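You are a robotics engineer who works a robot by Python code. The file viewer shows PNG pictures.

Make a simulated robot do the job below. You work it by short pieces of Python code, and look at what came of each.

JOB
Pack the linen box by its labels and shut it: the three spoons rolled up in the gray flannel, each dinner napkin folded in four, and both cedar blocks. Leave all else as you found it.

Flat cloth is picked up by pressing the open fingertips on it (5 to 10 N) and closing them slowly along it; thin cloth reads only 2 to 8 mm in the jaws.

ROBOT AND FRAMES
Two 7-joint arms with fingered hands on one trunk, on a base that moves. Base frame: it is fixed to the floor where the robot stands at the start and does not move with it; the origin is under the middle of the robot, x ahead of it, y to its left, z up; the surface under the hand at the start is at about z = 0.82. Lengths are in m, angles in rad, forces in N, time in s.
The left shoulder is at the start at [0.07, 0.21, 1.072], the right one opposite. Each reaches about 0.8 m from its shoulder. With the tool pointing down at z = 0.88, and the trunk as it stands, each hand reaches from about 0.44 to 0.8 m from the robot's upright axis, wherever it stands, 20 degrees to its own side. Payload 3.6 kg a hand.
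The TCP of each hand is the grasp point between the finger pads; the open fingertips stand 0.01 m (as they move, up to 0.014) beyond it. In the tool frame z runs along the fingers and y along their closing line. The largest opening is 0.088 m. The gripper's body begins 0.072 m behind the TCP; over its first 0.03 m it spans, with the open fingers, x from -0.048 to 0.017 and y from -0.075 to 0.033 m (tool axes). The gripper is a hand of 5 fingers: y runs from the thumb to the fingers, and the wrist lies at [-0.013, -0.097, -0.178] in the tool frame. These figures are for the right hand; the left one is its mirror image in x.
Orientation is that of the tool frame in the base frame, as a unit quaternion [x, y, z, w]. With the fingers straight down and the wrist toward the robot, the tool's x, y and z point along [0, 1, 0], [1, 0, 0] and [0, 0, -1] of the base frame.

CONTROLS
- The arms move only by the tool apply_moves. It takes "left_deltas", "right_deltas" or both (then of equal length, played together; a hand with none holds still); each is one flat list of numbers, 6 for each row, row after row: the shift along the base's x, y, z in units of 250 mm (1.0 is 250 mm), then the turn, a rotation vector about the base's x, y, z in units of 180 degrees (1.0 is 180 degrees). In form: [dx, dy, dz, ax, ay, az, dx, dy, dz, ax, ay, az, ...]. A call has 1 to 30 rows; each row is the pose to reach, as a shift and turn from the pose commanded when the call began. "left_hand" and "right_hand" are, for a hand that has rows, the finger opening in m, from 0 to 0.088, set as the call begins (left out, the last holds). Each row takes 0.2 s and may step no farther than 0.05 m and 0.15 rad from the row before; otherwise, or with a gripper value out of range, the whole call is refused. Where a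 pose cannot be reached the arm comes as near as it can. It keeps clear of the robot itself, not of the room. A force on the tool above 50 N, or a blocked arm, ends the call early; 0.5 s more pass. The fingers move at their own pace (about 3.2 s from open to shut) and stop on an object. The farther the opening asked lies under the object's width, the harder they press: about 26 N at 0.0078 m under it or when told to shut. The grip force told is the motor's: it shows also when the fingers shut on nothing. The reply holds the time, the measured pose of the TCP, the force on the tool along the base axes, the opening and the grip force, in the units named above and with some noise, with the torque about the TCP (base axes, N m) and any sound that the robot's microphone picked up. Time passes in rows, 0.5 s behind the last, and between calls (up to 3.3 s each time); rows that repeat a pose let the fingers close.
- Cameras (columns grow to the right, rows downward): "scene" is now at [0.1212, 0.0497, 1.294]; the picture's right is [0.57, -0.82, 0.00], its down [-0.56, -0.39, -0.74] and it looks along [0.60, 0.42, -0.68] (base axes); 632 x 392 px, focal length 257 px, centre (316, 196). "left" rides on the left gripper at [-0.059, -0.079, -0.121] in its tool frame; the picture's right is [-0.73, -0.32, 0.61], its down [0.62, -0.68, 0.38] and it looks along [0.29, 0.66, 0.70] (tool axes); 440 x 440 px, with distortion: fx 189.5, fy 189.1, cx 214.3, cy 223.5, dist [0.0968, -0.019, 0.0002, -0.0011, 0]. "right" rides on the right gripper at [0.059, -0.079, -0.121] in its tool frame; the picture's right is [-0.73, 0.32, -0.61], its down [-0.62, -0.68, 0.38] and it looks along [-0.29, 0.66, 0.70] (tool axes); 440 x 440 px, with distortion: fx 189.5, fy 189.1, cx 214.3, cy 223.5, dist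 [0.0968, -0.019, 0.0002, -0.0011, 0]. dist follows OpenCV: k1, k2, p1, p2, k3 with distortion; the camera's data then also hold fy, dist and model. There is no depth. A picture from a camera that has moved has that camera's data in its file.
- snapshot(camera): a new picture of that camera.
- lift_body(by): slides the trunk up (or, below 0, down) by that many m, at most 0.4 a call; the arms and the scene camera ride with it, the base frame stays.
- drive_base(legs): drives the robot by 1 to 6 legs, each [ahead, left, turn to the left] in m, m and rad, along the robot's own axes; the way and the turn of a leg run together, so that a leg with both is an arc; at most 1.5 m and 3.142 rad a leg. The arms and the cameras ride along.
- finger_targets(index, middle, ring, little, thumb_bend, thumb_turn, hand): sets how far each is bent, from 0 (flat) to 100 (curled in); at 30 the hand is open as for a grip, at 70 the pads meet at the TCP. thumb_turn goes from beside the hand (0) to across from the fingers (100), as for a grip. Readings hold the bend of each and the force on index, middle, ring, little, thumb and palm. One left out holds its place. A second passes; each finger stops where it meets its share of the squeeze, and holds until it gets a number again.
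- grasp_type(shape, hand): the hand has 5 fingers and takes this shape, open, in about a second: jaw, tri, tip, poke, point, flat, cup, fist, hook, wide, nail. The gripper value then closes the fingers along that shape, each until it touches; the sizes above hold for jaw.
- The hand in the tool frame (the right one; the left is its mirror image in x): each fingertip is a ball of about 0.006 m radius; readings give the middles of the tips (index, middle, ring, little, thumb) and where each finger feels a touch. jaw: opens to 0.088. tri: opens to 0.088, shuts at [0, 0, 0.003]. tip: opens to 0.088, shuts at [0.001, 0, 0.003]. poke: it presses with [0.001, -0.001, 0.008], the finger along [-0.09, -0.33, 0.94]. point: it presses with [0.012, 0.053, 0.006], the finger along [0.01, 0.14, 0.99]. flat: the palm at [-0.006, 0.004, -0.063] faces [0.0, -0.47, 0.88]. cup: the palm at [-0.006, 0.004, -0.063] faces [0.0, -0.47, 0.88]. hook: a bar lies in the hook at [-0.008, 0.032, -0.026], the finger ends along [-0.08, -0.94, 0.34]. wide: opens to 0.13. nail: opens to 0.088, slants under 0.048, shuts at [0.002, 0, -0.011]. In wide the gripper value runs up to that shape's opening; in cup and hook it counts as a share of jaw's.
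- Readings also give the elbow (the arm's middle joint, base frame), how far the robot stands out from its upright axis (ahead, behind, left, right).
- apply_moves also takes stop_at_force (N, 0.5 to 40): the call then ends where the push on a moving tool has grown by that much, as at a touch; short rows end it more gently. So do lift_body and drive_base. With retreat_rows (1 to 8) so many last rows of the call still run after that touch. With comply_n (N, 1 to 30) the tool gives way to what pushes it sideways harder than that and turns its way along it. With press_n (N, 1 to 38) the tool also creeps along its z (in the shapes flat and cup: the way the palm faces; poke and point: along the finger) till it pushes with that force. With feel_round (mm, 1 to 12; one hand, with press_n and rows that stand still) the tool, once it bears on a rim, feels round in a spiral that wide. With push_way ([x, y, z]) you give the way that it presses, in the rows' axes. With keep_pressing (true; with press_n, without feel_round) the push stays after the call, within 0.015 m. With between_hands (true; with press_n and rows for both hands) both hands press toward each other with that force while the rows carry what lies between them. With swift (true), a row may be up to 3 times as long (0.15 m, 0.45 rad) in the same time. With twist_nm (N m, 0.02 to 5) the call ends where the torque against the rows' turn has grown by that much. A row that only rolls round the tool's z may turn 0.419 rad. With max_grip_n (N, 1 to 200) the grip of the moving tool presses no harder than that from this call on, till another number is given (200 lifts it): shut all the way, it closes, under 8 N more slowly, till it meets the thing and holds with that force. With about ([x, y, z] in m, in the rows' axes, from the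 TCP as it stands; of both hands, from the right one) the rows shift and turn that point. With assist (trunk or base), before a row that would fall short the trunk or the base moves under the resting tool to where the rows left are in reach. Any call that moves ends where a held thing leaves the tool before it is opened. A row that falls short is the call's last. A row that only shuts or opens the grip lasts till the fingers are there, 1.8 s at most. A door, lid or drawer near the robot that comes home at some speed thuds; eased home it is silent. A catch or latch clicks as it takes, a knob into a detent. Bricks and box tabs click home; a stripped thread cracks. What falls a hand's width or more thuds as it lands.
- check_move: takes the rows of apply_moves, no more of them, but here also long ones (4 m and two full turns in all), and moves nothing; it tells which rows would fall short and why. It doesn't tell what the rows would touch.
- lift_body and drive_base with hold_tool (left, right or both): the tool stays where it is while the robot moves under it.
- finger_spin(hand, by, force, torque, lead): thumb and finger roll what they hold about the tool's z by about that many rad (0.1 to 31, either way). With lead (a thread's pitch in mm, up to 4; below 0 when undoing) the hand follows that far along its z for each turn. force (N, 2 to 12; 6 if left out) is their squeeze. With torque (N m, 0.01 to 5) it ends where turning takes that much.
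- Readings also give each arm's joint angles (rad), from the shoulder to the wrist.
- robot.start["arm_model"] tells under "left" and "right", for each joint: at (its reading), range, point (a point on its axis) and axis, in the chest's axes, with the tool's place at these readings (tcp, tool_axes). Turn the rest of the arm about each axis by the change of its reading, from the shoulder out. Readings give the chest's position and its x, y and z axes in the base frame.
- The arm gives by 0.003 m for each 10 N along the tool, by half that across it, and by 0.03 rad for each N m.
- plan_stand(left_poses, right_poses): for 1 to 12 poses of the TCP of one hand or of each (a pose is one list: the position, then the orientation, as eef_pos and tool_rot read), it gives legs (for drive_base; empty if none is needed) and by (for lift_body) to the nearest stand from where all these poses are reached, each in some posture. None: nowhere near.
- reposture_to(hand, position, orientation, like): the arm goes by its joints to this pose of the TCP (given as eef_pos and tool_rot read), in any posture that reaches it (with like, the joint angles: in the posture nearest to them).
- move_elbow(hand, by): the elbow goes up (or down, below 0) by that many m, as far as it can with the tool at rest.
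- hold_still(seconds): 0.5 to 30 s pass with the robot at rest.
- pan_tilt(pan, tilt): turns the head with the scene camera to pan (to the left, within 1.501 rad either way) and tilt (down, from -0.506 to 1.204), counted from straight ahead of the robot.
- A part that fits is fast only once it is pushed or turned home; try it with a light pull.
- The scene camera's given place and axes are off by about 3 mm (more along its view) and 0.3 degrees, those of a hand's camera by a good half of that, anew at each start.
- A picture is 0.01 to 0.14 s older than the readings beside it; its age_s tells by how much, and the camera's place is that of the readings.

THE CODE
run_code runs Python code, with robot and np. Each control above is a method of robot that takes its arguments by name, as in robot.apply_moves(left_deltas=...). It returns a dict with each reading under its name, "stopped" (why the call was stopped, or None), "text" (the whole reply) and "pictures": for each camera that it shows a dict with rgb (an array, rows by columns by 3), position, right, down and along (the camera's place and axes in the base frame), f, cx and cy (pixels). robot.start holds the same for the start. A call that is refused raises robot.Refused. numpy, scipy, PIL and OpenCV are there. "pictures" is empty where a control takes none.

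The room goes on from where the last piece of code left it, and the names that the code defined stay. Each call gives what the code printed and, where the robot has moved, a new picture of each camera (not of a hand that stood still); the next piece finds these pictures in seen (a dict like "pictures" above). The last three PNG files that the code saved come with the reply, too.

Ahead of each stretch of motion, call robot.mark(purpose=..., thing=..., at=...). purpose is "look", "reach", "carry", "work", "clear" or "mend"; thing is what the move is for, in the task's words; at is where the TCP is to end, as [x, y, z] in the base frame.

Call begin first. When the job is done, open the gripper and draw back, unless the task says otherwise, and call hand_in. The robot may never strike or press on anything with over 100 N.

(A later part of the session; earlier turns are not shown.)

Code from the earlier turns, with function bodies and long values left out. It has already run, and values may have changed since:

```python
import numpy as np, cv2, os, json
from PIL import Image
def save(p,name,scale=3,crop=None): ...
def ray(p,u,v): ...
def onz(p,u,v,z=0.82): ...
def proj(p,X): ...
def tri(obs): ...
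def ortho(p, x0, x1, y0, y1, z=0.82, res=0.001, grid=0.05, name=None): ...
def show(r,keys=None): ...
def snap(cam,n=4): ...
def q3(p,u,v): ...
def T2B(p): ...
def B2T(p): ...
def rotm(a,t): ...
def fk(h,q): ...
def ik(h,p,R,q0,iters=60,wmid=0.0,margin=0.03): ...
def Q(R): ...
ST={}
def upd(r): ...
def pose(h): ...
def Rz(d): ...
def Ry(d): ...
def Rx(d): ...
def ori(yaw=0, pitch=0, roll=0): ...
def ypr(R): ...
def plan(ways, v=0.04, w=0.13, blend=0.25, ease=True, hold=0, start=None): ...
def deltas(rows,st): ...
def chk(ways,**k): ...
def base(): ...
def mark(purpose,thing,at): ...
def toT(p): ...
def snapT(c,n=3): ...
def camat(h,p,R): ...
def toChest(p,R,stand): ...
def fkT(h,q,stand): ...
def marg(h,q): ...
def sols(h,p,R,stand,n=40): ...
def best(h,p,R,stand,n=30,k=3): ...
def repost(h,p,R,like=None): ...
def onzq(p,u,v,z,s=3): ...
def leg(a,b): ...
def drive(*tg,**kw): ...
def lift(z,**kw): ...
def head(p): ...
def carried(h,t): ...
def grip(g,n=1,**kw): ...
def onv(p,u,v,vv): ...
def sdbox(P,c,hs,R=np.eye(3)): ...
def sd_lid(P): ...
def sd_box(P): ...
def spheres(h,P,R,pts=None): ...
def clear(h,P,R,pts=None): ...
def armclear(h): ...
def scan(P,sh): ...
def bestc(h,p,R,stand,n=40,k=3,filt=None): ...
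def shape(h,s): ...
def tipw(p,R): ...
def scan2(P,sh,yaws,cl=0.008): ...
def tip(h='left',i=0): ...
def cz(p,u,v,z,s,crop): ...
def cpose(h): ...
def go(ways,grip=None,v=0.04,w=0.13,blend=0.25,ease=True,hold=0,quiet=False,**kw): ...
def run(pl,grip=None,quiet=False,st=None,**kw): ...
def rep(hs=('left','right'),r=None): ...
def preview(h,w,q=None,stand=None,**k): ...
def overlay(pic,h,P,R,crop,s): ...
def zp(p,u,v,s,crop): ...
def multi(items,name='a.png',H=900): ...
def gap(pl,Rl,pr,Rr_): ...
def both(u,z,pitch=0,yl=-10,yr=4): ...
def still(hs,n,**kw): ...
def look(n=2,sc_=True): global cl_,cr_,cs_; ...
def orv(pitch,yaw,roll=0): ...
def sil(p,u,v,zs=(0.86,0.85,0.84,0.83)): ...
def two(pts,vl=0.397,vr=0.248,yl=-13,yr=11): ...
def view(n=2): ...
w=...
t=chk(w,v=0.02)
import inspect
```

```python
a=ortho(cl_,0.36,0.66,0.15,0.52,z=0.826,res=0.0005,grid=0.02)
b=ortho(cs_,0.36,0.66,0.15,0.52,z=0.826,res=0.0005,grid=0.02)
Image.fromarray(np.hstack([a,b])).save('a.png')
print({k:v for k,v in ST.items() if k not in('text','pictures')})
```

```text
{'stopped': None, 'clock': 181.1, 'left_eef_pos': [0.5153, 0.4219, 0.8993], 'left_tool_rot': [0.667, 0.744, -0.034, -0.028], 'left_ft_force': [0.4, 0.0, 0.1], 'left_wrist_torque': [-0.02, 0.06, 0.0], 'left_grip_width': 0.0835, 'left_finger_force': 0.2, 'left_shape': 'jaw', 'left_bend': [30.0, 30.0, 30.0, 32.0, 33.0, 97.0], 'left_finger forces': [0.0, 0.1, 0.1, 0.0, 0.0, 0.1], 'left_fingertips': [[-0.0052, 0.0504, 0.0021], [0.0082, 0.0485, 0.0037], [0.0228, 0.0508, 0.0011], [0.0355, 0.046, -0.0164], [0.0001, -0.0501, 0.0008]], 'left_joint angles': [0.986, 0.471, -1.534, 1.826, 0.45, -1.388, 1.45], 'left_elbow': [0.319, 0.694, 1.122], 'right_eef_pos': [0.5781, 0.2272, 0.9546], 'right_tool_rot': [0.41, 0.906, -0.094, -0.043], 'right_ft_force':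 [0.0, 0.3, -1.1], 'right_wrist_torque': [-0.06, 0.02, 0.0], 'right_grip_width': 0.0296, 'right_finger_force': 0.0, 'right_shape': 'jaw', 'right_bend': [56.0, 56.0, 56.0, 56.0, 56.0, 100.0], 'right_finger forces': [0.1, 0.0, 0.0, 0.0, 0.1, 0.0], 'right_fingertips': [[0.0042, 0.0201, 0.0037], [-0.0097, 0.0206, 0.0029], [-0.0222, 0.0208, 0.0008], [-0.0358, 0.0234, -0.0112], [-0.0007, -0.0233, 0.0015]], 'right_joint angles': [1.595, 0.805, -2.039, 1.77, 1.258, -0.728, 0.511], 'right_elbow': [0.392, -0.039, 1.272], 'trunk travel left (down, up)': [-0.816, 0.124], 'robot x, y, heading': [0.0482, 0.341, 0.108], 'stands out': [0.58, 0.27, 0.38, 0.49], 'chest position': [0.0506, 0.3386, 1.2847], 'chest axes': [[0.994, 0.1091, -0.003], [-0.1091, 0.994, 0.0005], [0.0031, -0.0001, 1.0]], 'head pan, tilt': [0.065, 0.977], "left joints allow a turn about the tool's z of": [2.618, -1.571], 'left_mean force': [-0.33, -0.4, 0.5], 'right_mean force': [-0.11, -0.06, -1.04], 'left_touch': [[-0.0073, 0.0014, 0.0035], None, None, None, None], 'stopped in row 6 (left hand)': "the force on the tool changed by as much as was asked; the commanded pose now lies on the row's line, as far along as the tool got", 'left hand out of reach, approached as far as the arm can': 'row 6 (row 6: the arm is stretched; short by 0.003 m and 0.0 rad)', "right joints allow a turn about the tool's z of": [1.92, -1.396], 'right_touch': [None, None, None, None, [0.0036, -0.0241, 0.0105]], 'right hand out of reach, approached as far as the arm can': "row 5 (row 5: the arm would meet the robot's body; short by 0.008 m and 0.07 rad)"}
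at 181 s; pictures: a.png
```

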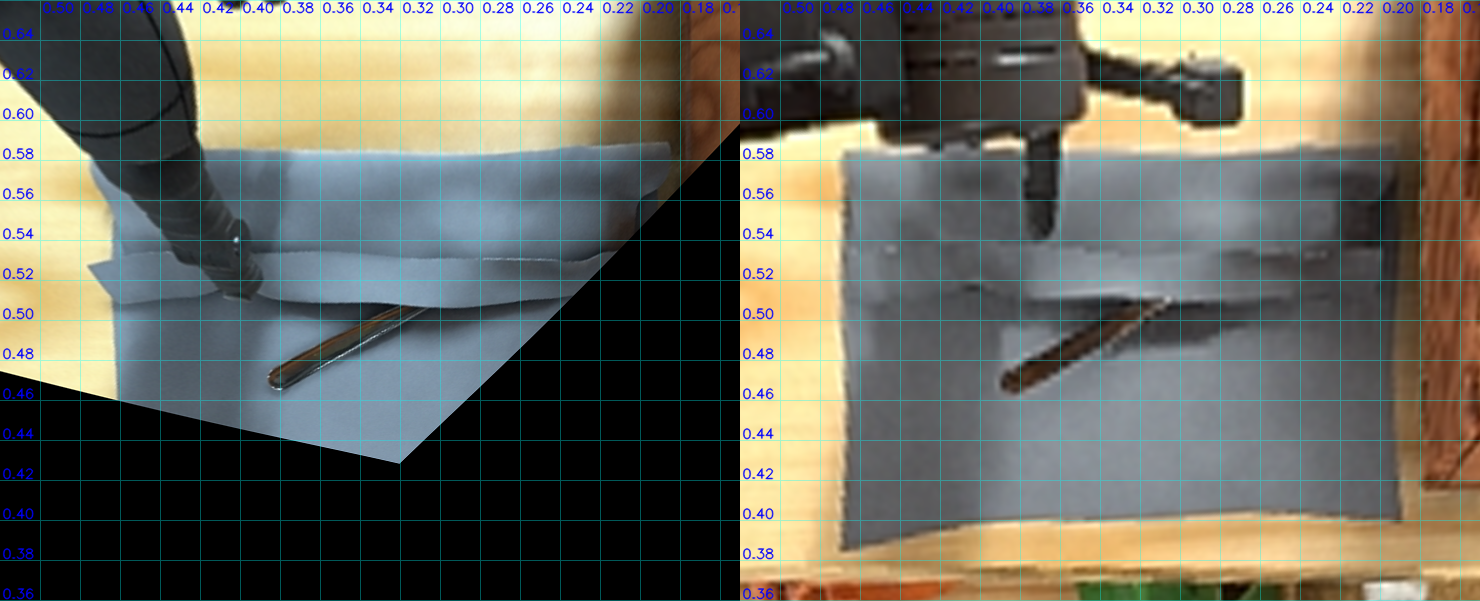

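```python
def thumbpose(pt,R,w=0.088):
    # TCP so that thumb tip centre is at pt
    return np.array(pt)-R@np.array([0,-(w/2+0.006),0.001])
R1=ori(0,-9);R2=ori(0,-2)
p0=thumbpose((0.478,0.326,0.858),R1);p1=thumbpose((0.478,0.326,0.8305),R1);p2=thumbpose((0.492,0.326,0.8298),R2)
print(p0,p1,p2)
W={'left':[(p0,R1),(p1,R1),(p2,R2)]}
t=chk(W,v=0.02)
if 'every row' in t:
    mark('mend','spoon handle and flannel lip',p2)
    r=go(W,v=[0.025,0.012,0.006],stop_at_force=None) if False else go(W,v=[0.025,0.012,0.006])
    look(2)
    multi([(cl_,(120,100,440,420),3),(cr_,(0,0,220,300),3)],'a.png')
```

```text
[0.5272 0.326  0.8668] [0.5272 0.326  0.8393] [0.5419 0.326  0.8325]
every row is in reach
left fingertips at the last pose, as now bent (base frame): [[0.552, 0.386, 0.833], [0.549, 0.4, 0.831], [0.549, 0.414, 0.835], [0.542, 0.426, 0.85], [0.452, 0.379, 0.83]]
t 183.3 stopped None 
left [0.5417 0.3257 0.8328] ypr [ 0.2 -2.   0.5] F [-0.1 -0.1  0.3] w 0.0835 gf 0.0 ff [0.0, 0.1, 0.1, 0.0, 0.1, 0.0] q [1.18, 0.24, -2.05, 1.68, 0.35, -1.26, 1.95] el [0.43 0.59 1.15]
at 183 s; pictures: scene, left, a.png
```

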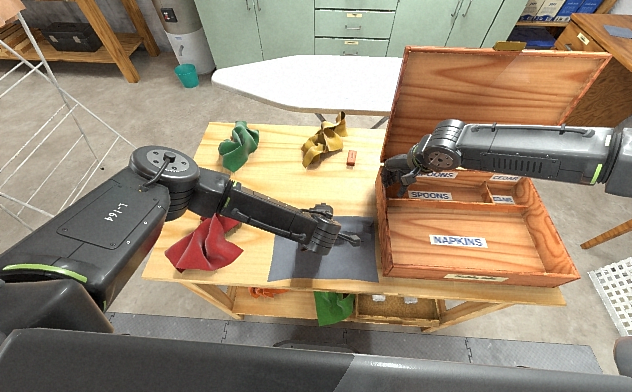

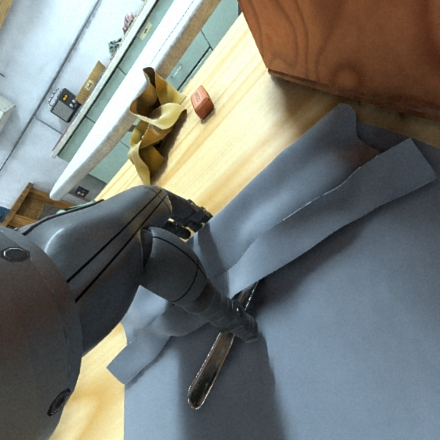

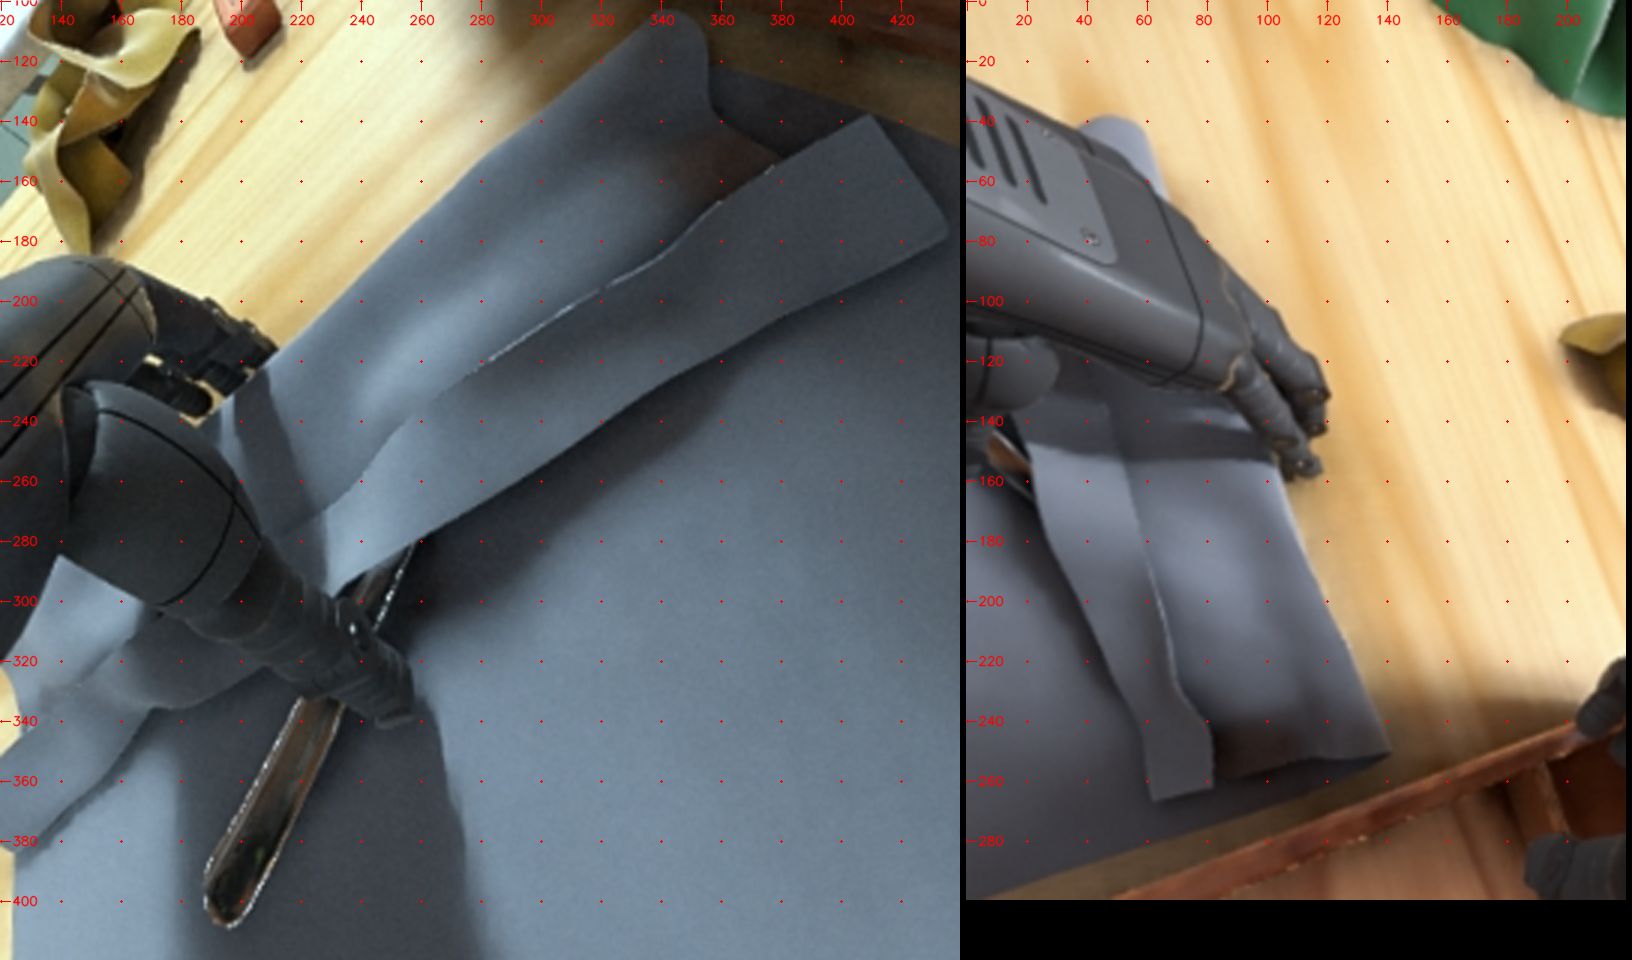

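```python
p,R=cpose('left')
mark('mend','spoon handle and flannel lip',p+[0.02,0,0])
rows=[(p+np.array([0.02*min(1,(i+1)/9),0,0]),R) for i in range(10)]
r=run({'left':rows},grip={'left':0.04},st={'left':(p,R)})
look(2);print(ST['left_fingertips'])
multi([(cl_,(120,100,440,420),3),(cr_,(0,0,220,300),3)],'a.png')
```

```text
t 185.7 stopped None 
left [0.5618 0.3255 0.8328] ypr [ 0.2 -2.   0.5] F [-0.8 -0.1 -0.4] w 0.0272 gf 0.4 ff [0.0, 0.1, 0.1, 0.1, 0.3, 0.1] q [1.2, 0.23, -2.05, 1.61, 0.39, -1.2, 1.92] el [0.44 0.59 1.16]
[[-0.0054, 0.0177, 0.0024], [0.0097, 0.0201, 0.003], [0.0228, 0.0141, -0.0004], [0.0358, 0.0161, -0.0096], [0.0005, -0.0206, 0.0017]]
at 186 s; pictures: scene, left, a.png
```

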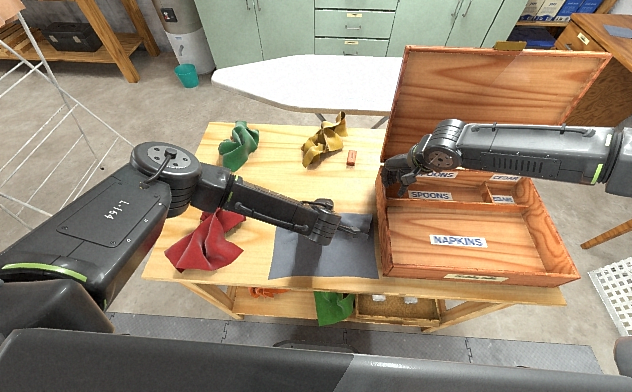

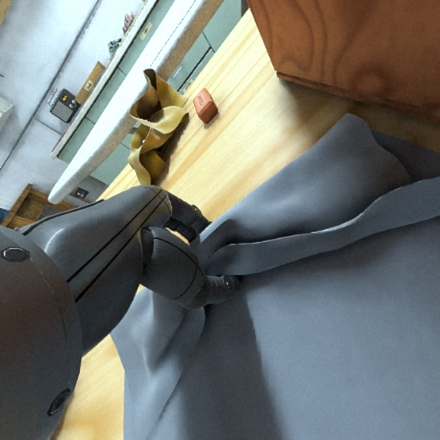

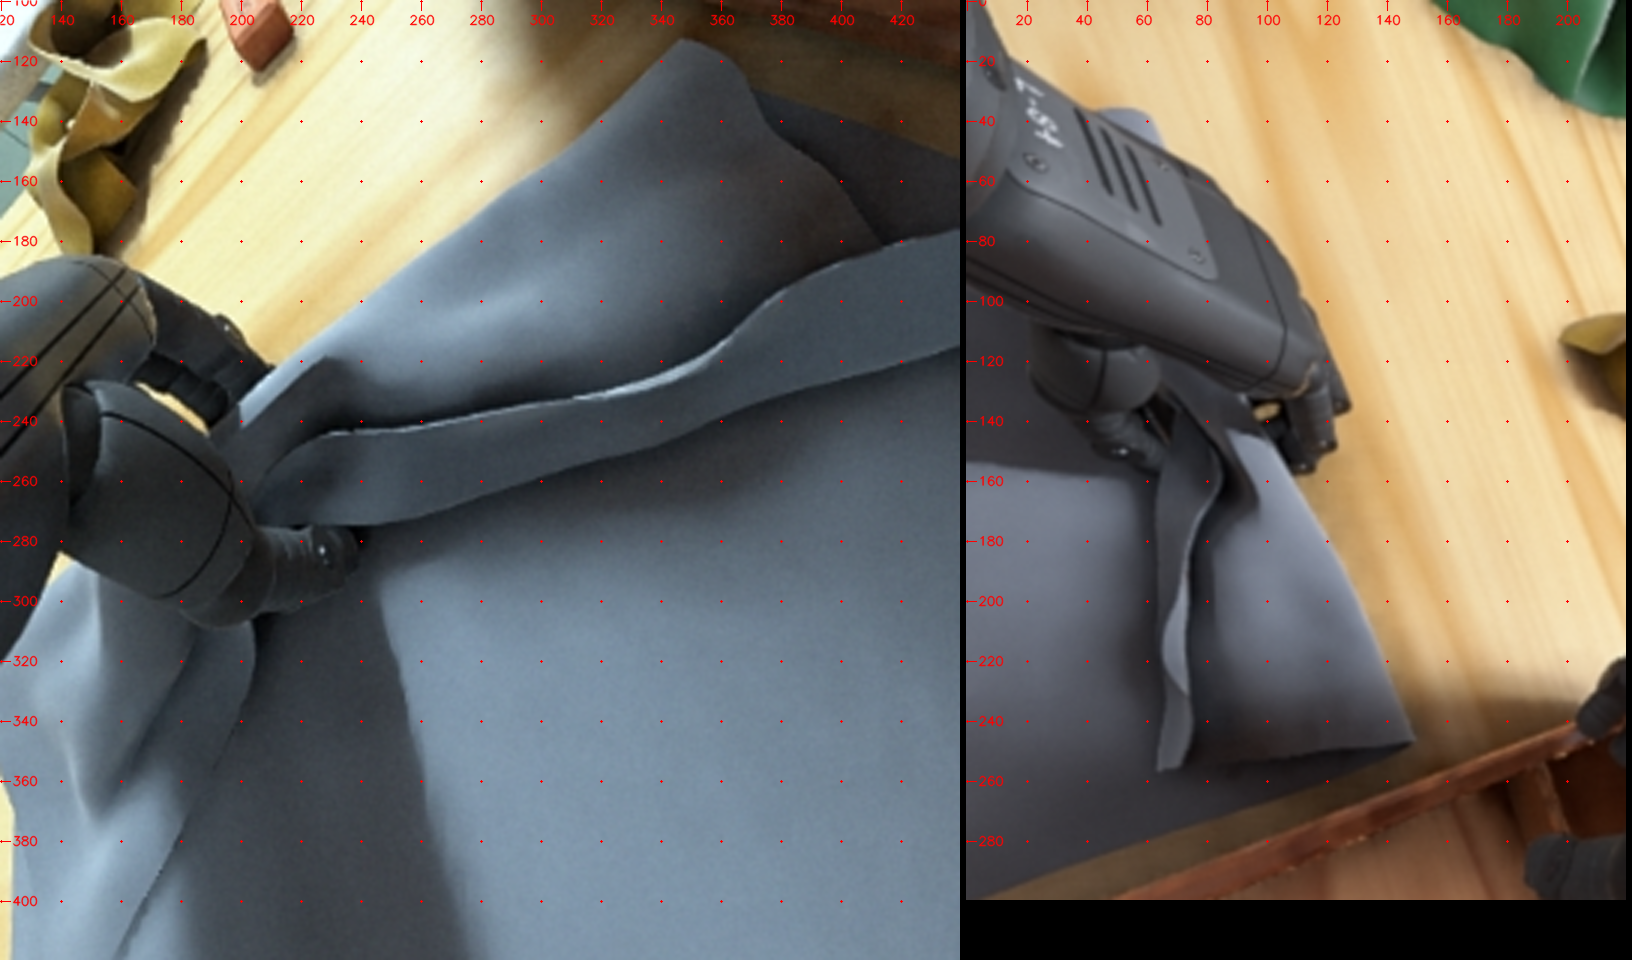

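```python
a=ortho(cl_,0.36,0.66,0.15,0.52,z=0.826,res=0.0005,grid=0.02)
b=ortho(cs_,0.36,0.66,0.15,0.52,z=0.823,res=0.0005,grid=0.02)
Image.fromarray(np.hstack([a,b])).save('a.png')
def sweep(h,w,stand,q=None,**k):
    # follow a way from a given posture; returns worst error, margin, clearance
    q=np.array(ST[h+'_joint angles']) if q is None else np.array(q)
    st={h:w[0]}
    q,e,a=ik(h,*toChest(np.array(w[0][0]),w[0][1],stand),q)
    rows=[(np.array(w[0][0]),w[0][1])]+plan({h:w[1:]},start={h:(np.array(w[0][0]),w[0][1])},**k)[h]
    E=[];M=[];C=[]
    for p,R in rows:
        q,e,a=ik(h,*toChest(p,R,stand),q);P,R_,pts=fkT(h,q,stand);E.append(e);M.append(marg(h,q));C.append(clear(h,P,R_,pts)[0])
    return round(max(E),4),round(min(M),2),round(min(C),3),q.round(2)
pts=[(0.42,0.831,0),(0.45,0.89,0),(0.53,0.925,0),(0.58,0.89,5),(0.60,0.84,10)]
W=two(pts)
for bu in (0.086,0.04,0.0,-0.03):
  for cz in (1.285,1.22):
    for h in W: print(bu,cz,h,sweep(h,W[h],(bu,0.333,0,cz),v=0.02))
```

```text
0.086 1.285 left (np.float64(0.0002), np.float64(0.12), np.float64(0.175), array([ 1.41,  0.38, -2.19,  1.52,  0.8 , -0.7 ,  1.47]))
0.086 1.285 right (np.float64(0.0002), np.float64(0.09), np.float64(0.028), array([ 1.19,  0.52, -1.86,  1.55,  0.73, -0.87,  1.25]))
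0.086 1.22 left (np.float64(0.0001), np.float64(0.03), np.float64(0.175), array([ 1.51,  0.47, -2.09,  1.68,  0.9 , -0.82,  1.38]))
0.086 1.22 right (np.float64(0.0001), np.float64(0.03), np.float64(0.028), array([ 1.52,  0.51, -2.11,  1.7 ,  0.89, -0.82,  1.4 ]))
0.04 1.285 left (np.float64(0.0001), np.float64(0.25), np.float64(0.175), array([ 1.41,  0.3 , -2.2 ,  1.3 ,  1.01, -0.6 ,  1.26]))
0.04 1.285 right (np.float64(0.0002), np.float64(0.2), np.float64(0.028), array([ 1.22,  0.43, -1.86,  1.32,  0.88, -0.78,  1.1 ]))
0.04 1.22 left (np.float64(0.0002), np.float64(0.17), np.float64(0.175), array([ 1.5 ,  0.4 , -2.09,  1.47,  1.06, -0.74,  1.2 ]))
0.04 1.22 right (np.float64(0.0002), np.float64(0.11), np.float64(0.028), array([ 1.35,  0.5 , -1.84,  1.49,  0.96, -0.89,  1.1 ]))
0.0 1.285 left (np.float64(0.0001), np.float64(0.36), np.float64(0.175), array([ 1.38,  0.22, -2.18,  1.06,  1.27, -0.54,  0.99]))
0.0 1.285 right (np.float64(0.0001), np.float64(0.29), np.float64(0.028), array([ 1.23,  0.33, -1.86,  1.09,  1.05, -0.71,  0.91]))
0.0 1.22 left (np.float64(0.0002), np.float64(0.28), np.float64(0.175), array([ 1.48,  0.32, -2.07,  1.25,  1.24, -0.69,  0.99]))
0.0 1.22 right (np.float64(0.0002), np.float64(0.22), np.float64(0.028), array([ 1.36,  0.41, -1.84,  1.27,  1.09, -0.83,  0.94]))
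-0.03 1.285 left (np.float64(0.0001), np.float64(0.39), np.float64(0.175), array([ 1.31,  0.15, -2.12,  0.82,  1.47, -0.55,  0.7 ]))
-0.03 1.285 right (np.float64(0.0001), np.float64(0.37), np.float64(0.028), array([ 1.22,  0.23, -1.83,  0.86,  1.21, -0.68,  0.7 ]))
-0.03 1.22 left (np.float64(0.0001), np.float64(0.36), np.float64(0.175), array([ 1.44,  0.25, -2.04,  1.05,  1.38, -0.68,  0.8 ]))
-0.03 1.22 right (np.float64(0.0001), np.float64(0.29), np.float64(0.028), array([ 1.35,  0.33, -1.83,  1.08,  1.2 , -0.79,  0.79]))
at 186 s; pictures: a.png
```

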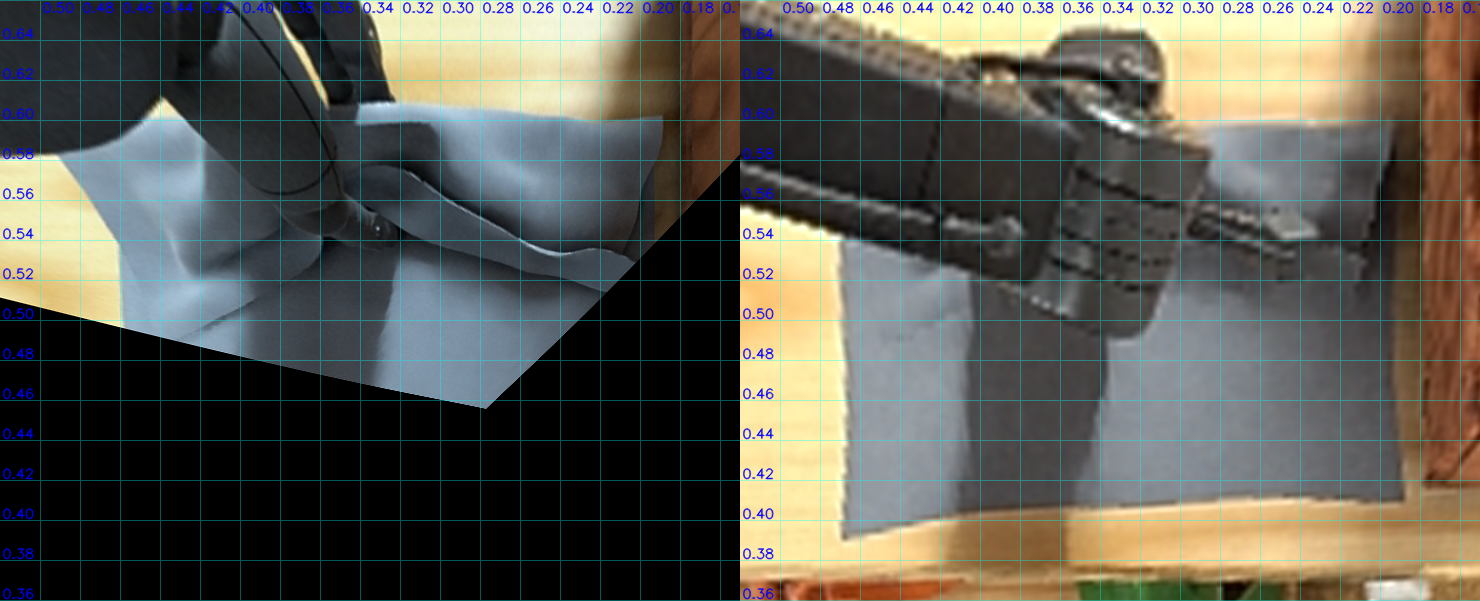

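```python
p,R=cpose('left')
mark('clear','gray flannel',(0.535,0.35,0.89))
r=go({'left':[(p+[-0.004,0,0.002],R),(p+[-0.007,0,0.025],R),((0.535,0.35,0.89),orv(0,-4))]},grip={'left':0.05},v=[0.0015,0.012,0.025])
mark('reach','near edge of the gray flannel',(0.425,0.40,0.85))
r=drive((0.0,0.333,0))
W={'left':[((0.424,0.402,0.856),orv(0,-13))],'right':[((0.432,0.246,0.858),orv(0,11))]}
pl_,Rl_=pose('left');pr_,Rr_0=pose('right')
W={'left':[((0.43,0.395,0.885),orv(0,-12)),((0.424,0.402,0.85),orv(0,-13))],'right':[((0.45,0.236,0.93),orv(2,14)),((0.432,0.246,0.85),orv(0,11))]}
P=plan(W,v=0.025);print([round(gap(*a,*b),3) for a,b in zip(P['left'],P['right'])]);preview('right',W['right'],v=0.025);t=chk(W,v=0.025)
look(2);save(cs_,'b.png',6,(230,130,420,290))
```

```text
t 188.5 stopped None 
left [0.5347 0.35   0.8901] ypr [-4.1  0.  -0.3] F [ 0.3  0.3 -0.5] w 0.0481 gf 0.0 ff [0.0, 0.0, 0.0, 0.0, 0.0, 0.1] q [1.33, 0.38, -2.05, 1.91, 0.44, -1.25, 1.88] el [0.44 0.63 1.2 ]
t 190.4 stopped None 
left [0.4476 0.3531 0.8902] ypr [-3.5  0.1 -0.2] F [ 0.4 -0.4  0. ] w 0.0481 gf 0.0 ff [0.0, 0.0, 0.0, 0.1, 0.1, 0.0] q [1.33, 0.39, -2.05, 1.91, 0.45, -1.25, 1.88] el [0.35 0.63 1.2 ]
right [0.5136 0.1637 0.9547] ypr [35.2 11.9 -0.1] F [ 0.   0.1 -0.9] w 0.0296 gf 0.1 ff [0.1, 0.0, 0.1, 0.0, 0.1, 0.1] q [1.6, 0.81, -2.04, 1.77, 1.25, -0.73, 0.52] el [ 0.3  -0.08  1.27]
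base [-0.003  0.329  0.146  1.285]
[np.float64(0.1), np.float64(0.085), np.float64(0.07), np.float64(0.056), np.float64(0.043), np.float64(0.033), np.float64(0.026), np.float64(0.022), np.float64(0.02)]
[(0.04, 13), (0.042, 13), (0.04, 12), (0.045, 12), (0.05, 12), (0.045, 11), (0.033, 11), (0.029, 11), (0.03, 11)] [ 1.17  0.63 -1.99  1.95  0.25 -1.09  1.67]
every row is in reach
left fingertips at the last pose, as now bent (base frame): [[0.406, 0.439, 0.847], [0.407, 0.453, 0.847], [0.41, 0.466, 0.849], [0.412, 0.479, 0.86], [0.345, 0.451, 0.848]]
right fingertips at the last pose, as now bent (base frame): [[0.419, 0.305, 0.847], [0.424, 0.291, 0.847], [0.428, 0.278, 0.849], [0.434, 0.266, 0.861], [0.38, 0.287, 0.848]]
at 190 s; pictures: scene, right, left, b.png
```

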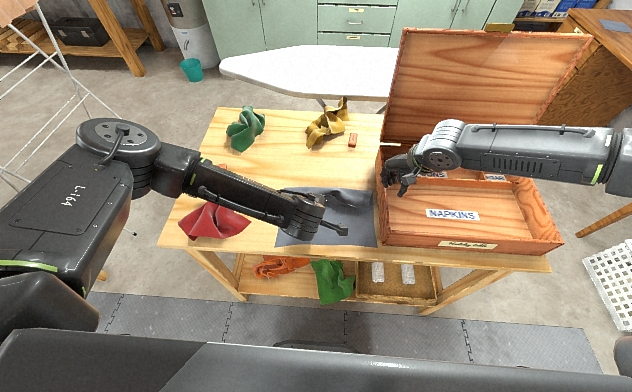

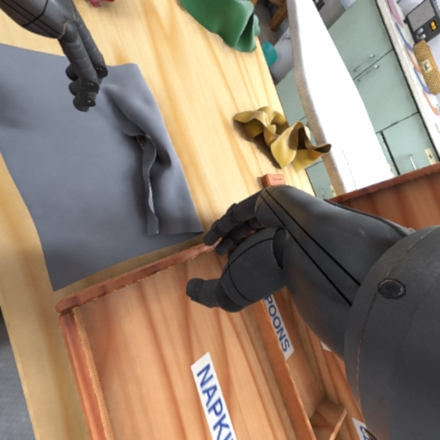

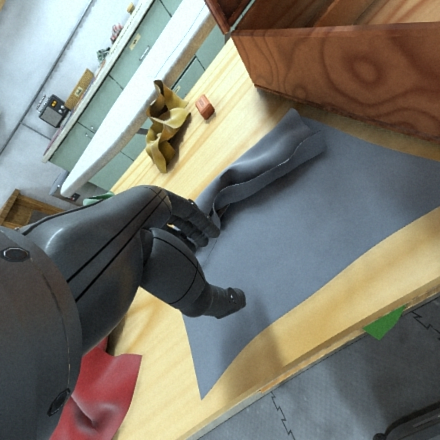

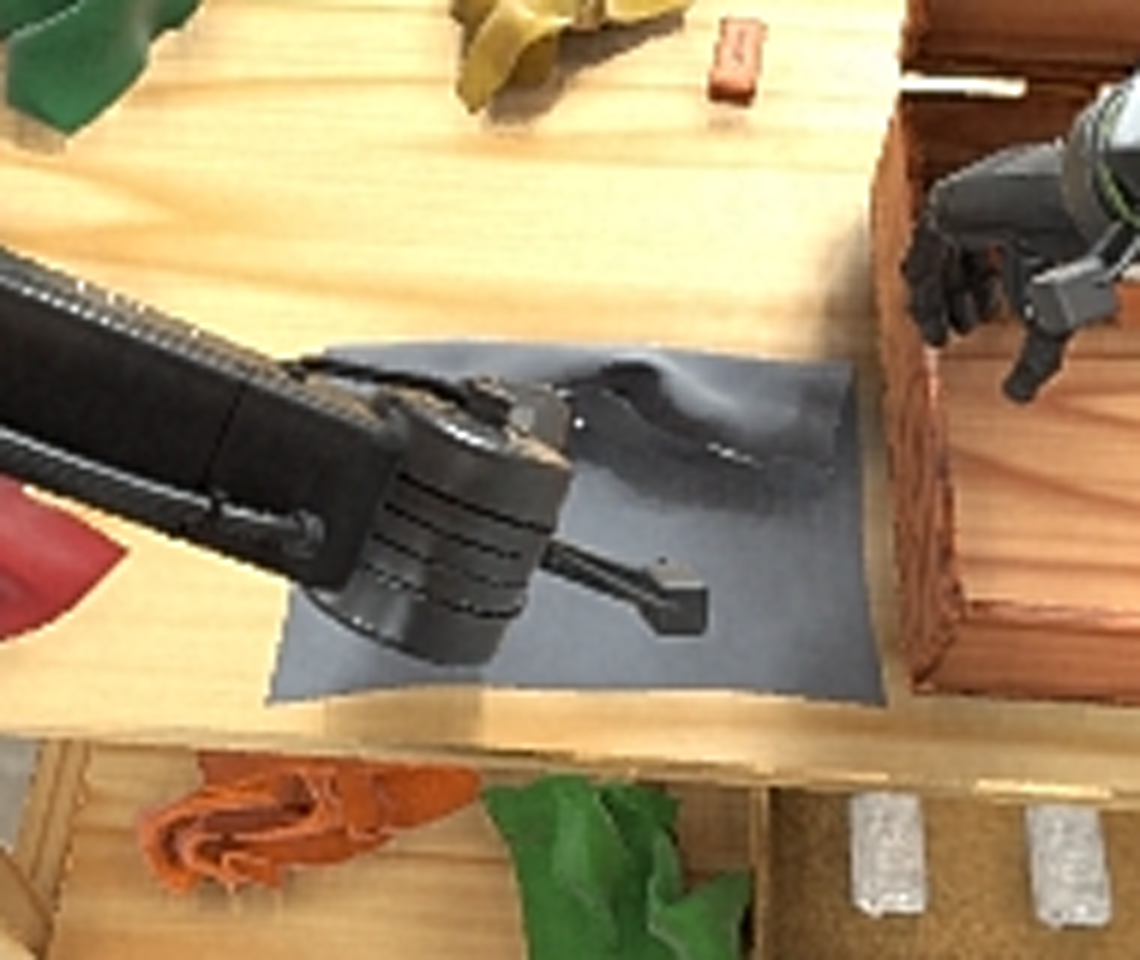

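```python
a=ortho(cl_,0.36,0.66,0.15,0.52,z=0.823,res=0.0005,grid=0.02)
b=ortho(cr_,0.36,0.66,0.15,0.52,z=0.823,res=0.0005,grid=0.02)
Image.fromarray(np.hstack([a,b])).save('a.png')
```

```text
at 190 s; pictures: a.png
```

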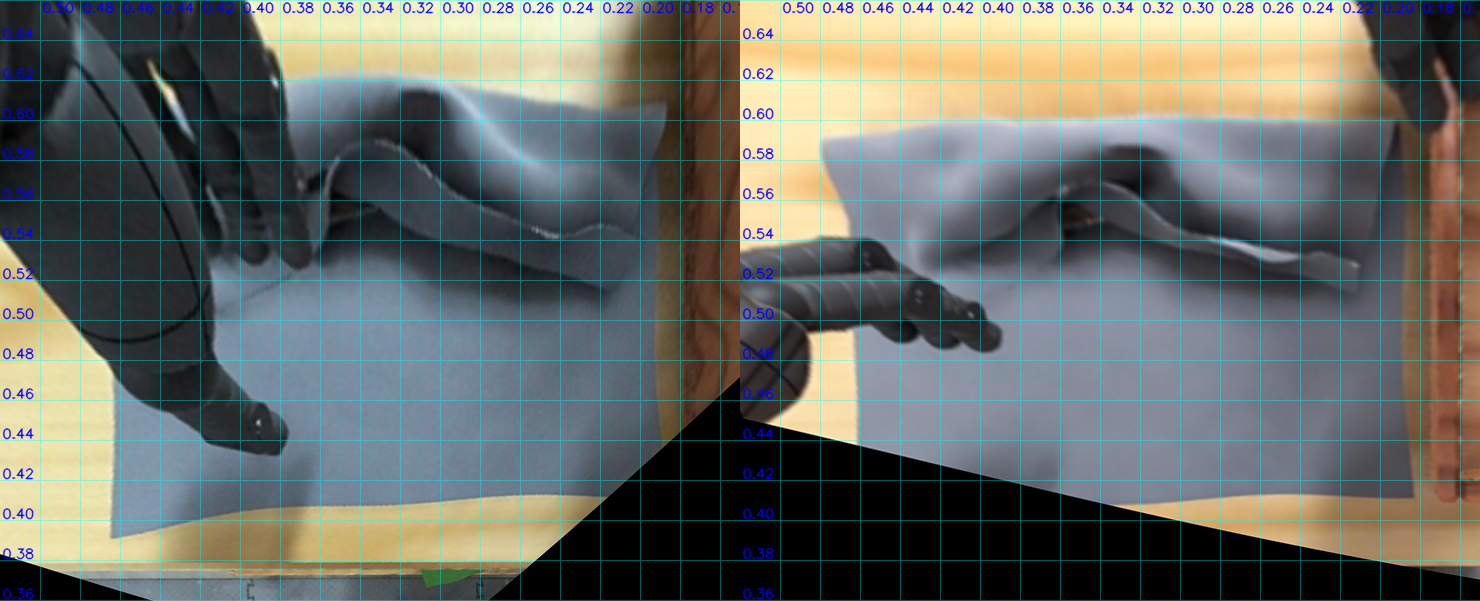

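```python
W={'left':[((0.432,0.395,0.88),orv(0,-12)),((0.428,0.402,0.85),orv(0,-13)),((0.428,0.402,0.8335),orv(0,-13))],'right':[((0.452,0.236,0.93),orv(2,14)),((0.437,0.246,0.85),orv(0,11)),((0.437,0.246,0.8335),orv(0,11))]}
mark('reach','near edge of the gray flannel',(0.428,0.402,0.8335))
r=go(W,grip={'left':0.03,'right':0.03},v=[0.03,0.025,0.008],blend=0.15)
hs=['left','right']
mark('work','near edge of the gray flannel',(0.428,0.402,0.831))
r=still(hs,5,press_n=7)
r=still(hs,4,grip={'left':0,'right':0},press_n=7,max_grip_n=20)
view()
```

```text
t 193.0 stopped None 
left [0.427  0.4024 0.8339] ypr [-12.8   0.2  -0.2] F [-0.1 -0.4  0.7] w 0.0294 gf 0.1 ff [0.0, 0.0, 0.1, 0.0, 0.0, 0.1] q [1.25, 0.53, -2.16, 1.9, 0.22, -1.04, 1.83] el [0.32 0.68 1.18]
right [0.436  0.2467 0.8341] ypr [11.   0.2  0. ] F [0.2 0.4 0.1] w 0.0296 gf 0.0 ff [0.1, 0.1, 0.0, 0.1, 0.0, 0.0] q [1.11, 0.62, -1.97, 1.89, 0.21, -1.06, 1.66] el [ 0.3  -0.04  1.15]
t 194.2 stopped None 
left [0.4276 0.402  0.8302] ypr [-12.8  -0.1  -0.2] F [0.  1.  8.3] w 0.0301 gf 0.0 ff [0.1, 0.1, 0.0, 0.0, 0.1, 0.0] q [1.24, 0.52, -2.16, 1.88, 0.21, -1.03, 1.83] el [0.32 0.67 1.17]
right [0.4359 0.2466 0.8303] ypr [11.  -0.1  0.1] F [ 0.8 -1.2  8.7] w 0.0301 gf 0.0 ff [0.1, 0.1, 0.0, 0.0, 0.1, 0.0] q [1.1, 0.62, -1.96, 1.88, 0.2, -1.05, 1.67] el [ 0.3  -0.03  1.15]
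t 197.0 stopped None 
left [0.4276 0.4014 0.8305] ypr [-12.8  -0.   -0.3] F [ 0.6 -1.2  5.7] w 0.0 gf 20.5 ff [0.0, 0.0, 0.0, 0.0, 0.0, 0.1] q [1.24, 0.52, -2.16, 1.88, 0.21, -1.03, 1.83] el [0.32 0.67 1.17]
right [0.4362 0.2471 0.8305] ypr [11.1  0.   0. ] F [0.6 0.4 5.7] w 0.0 gf 20.1 ff [0.0, 0.0, 0.0, 0.1, 0.0, 0.0] q [1.1, 0.62, -1.96, 1.88, 0.2, -1.05, 1.66] el [ 0.3  -0.03  1.15]
at 198 s; pictures: scene, right, left, a.png, b.png
```

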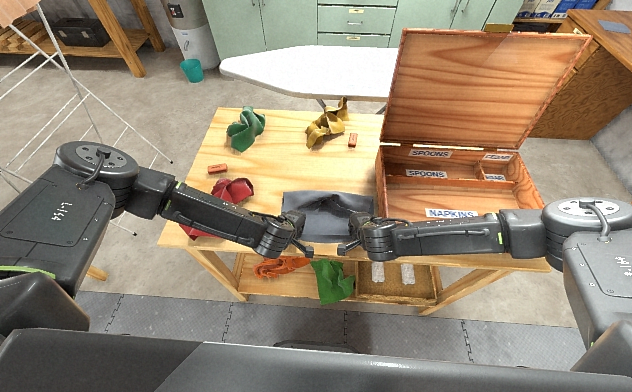

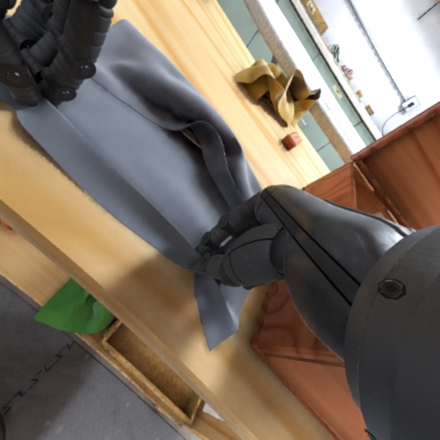

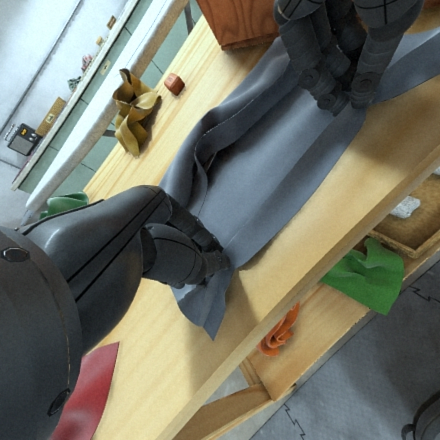

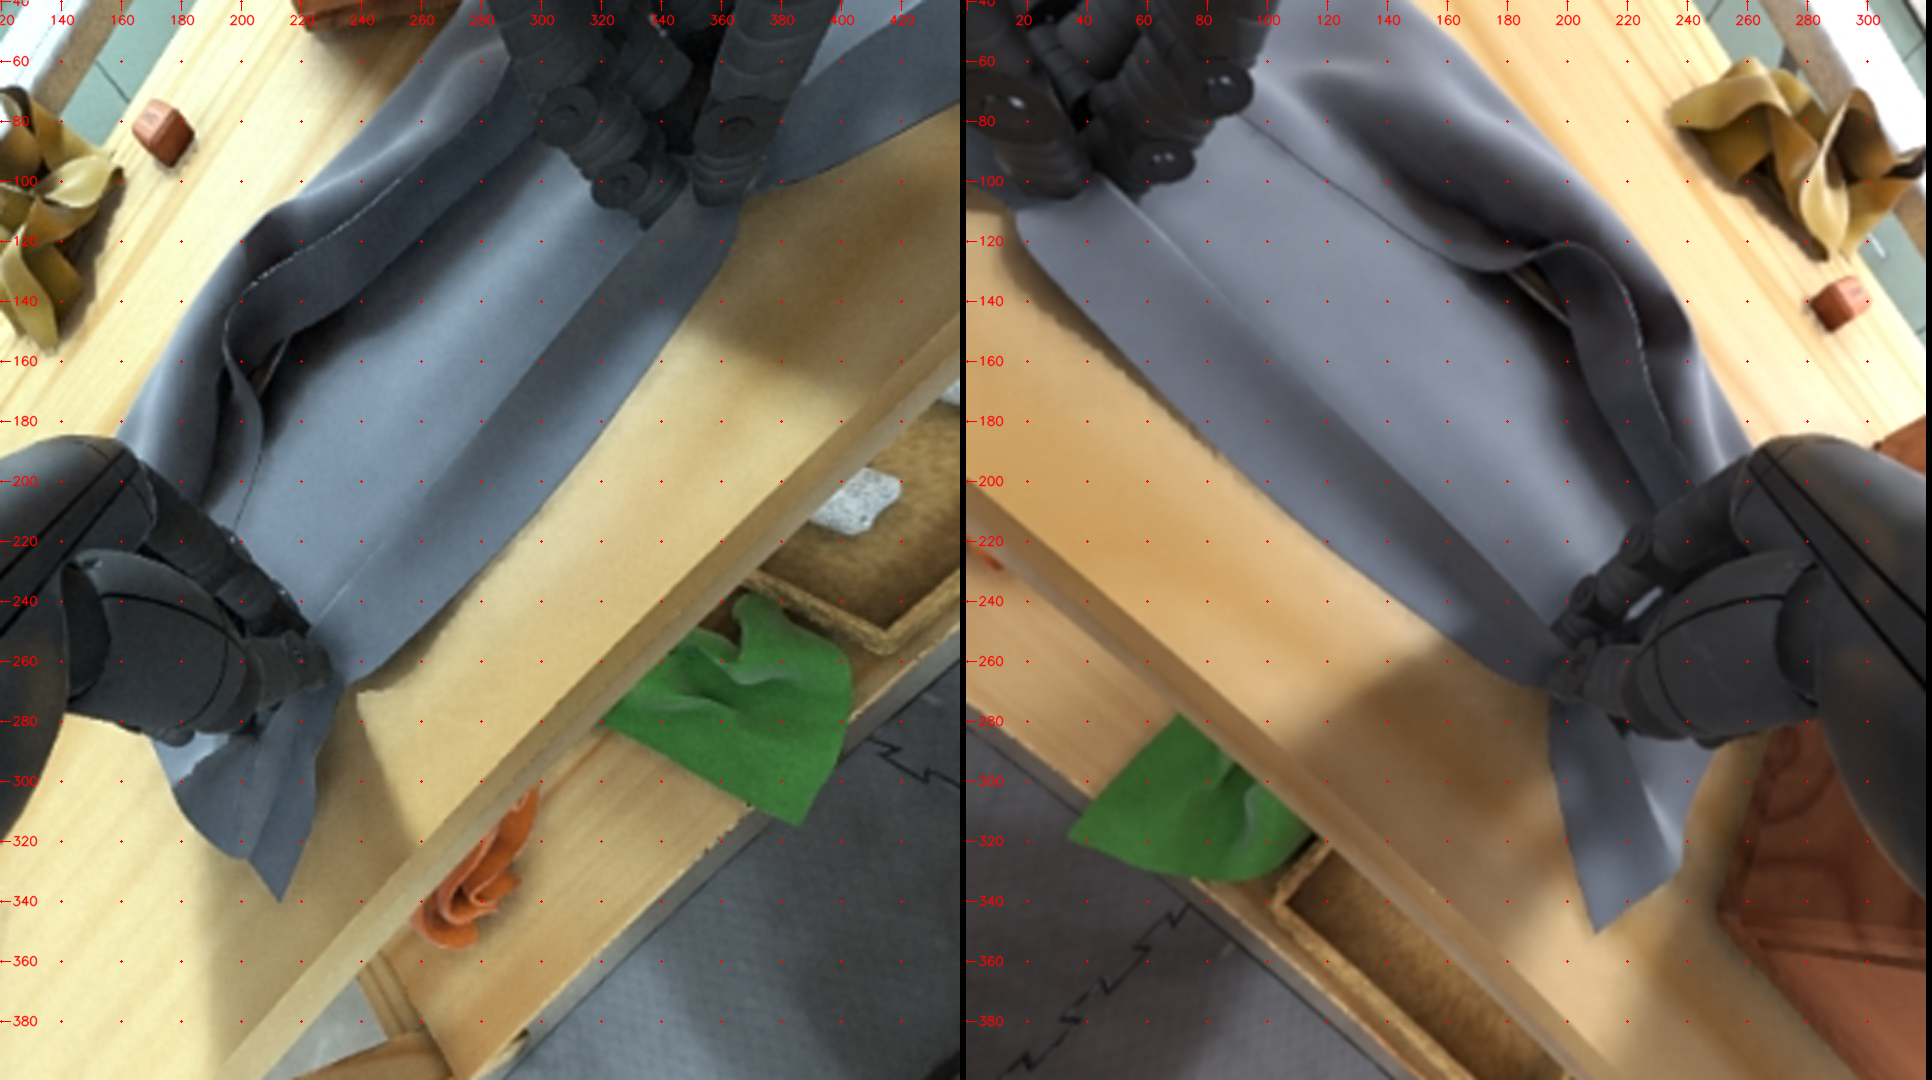

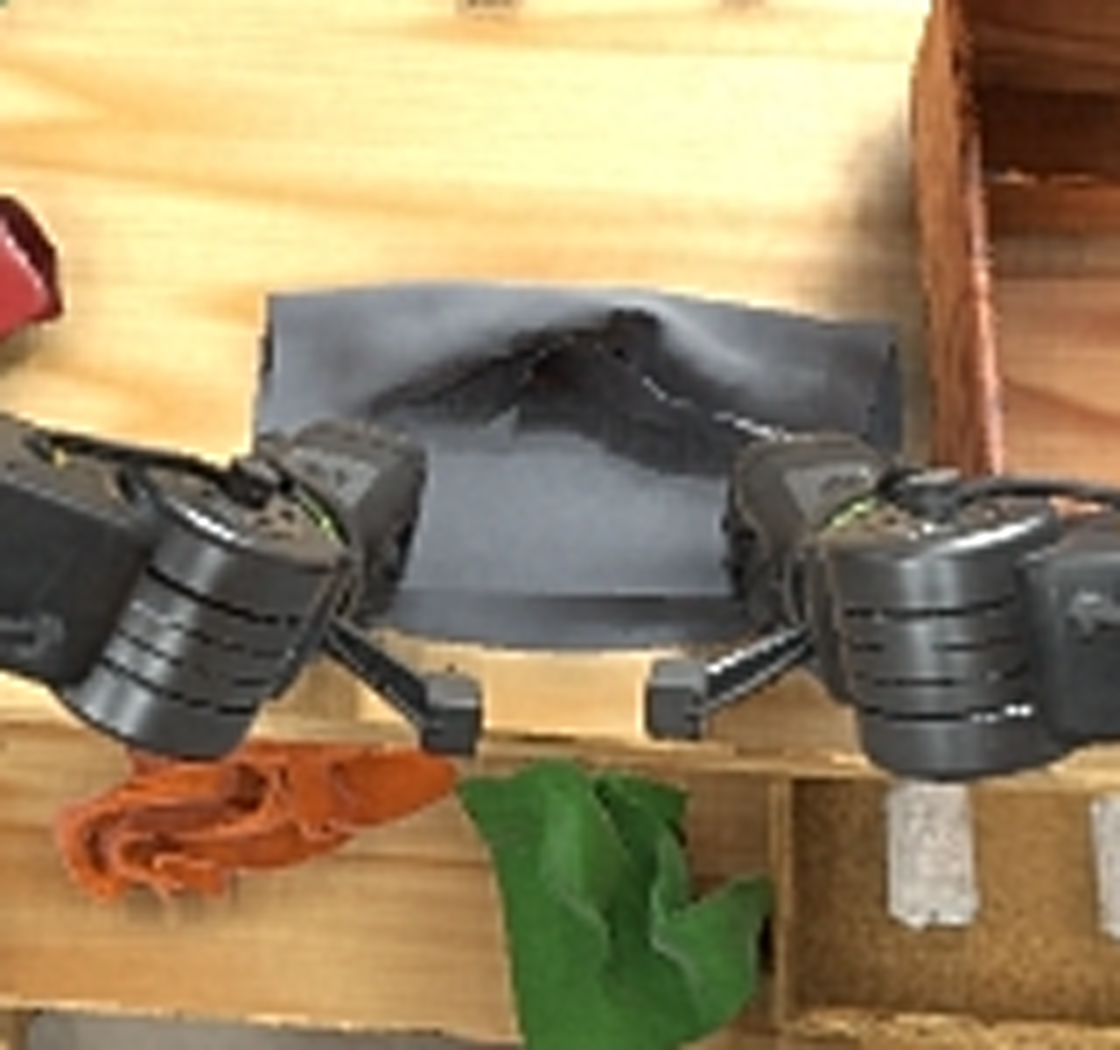

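```python
def two2(pts,vl=0.402,vr=0.246,du=0.008,yl=-13,yr=11):
    return {'left':[((x[0],vl,x[1]),orv(x[2],yl)) for x in pts],'right':[((x[0]+du,vr,x[1]),orv(x[2],yr)) for x in pts]}
W=two2([(0.432,0.85,0),(0.452,0.886,0),(0.485,0.912,0),(0.525,0.921,0)])
t=chk(W,v=0.01)
if 'every row' in t:
    mark('work','gray flannel',(0.525,0.402,0.921))
    r=go(W,v=0.011)
    look(2);multi([(cl_,(120,40,440,400),3),(cr_,(0,40,320,400),3)],'a.png')
```

```text
every row is in reach
left fingertips at the last pose, as now bent (base frame): [[0.483, 0.457, 0.916], [0.475, 0.469, 0.917], [0.478, 0.482, 0.919], [0.481, 0.495, 0.929], [0.475, 0.457, 0.917]]
right fingertips at the last pose, as now bent (base frame): [[0.504, 0.313, 0.915], [0.504, 0.295, 0.914], [0.508, 0.282, 0.918], [0.513, 0.27, 0.928], [0.498, 0.305, 0.915]]
t 202.1 stopped None 
left [0.525  0.4018 0.9212] ypr [-13.3   0.    0.2] F [-0.  -1.8 -0.8] w 0.0 gf 19.7 ff [0.1, 0.0, 0.0, 0.0, 0.1, 0.0] q [1.51, 0.52, -2.1, 1.78, 0.6, -0.88, 1.57] el [0.34 0.67 1.25]
right [0.5325 0.2463 0.9214] ypr [11.1  0.2  0. ] F [-0.1  2.1 -1. ] w 0.0 gf 20.2 ff [0.0, 0.0, 0.0, 0.0, 0.0, 0.1] q [1.35, 0.61, -1.88, 1.78, 0.59, -0.97, 1.4] el [ 0.33 -0.03  1.21]
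at 202 s; pictures: scene, right, left, a.png
```

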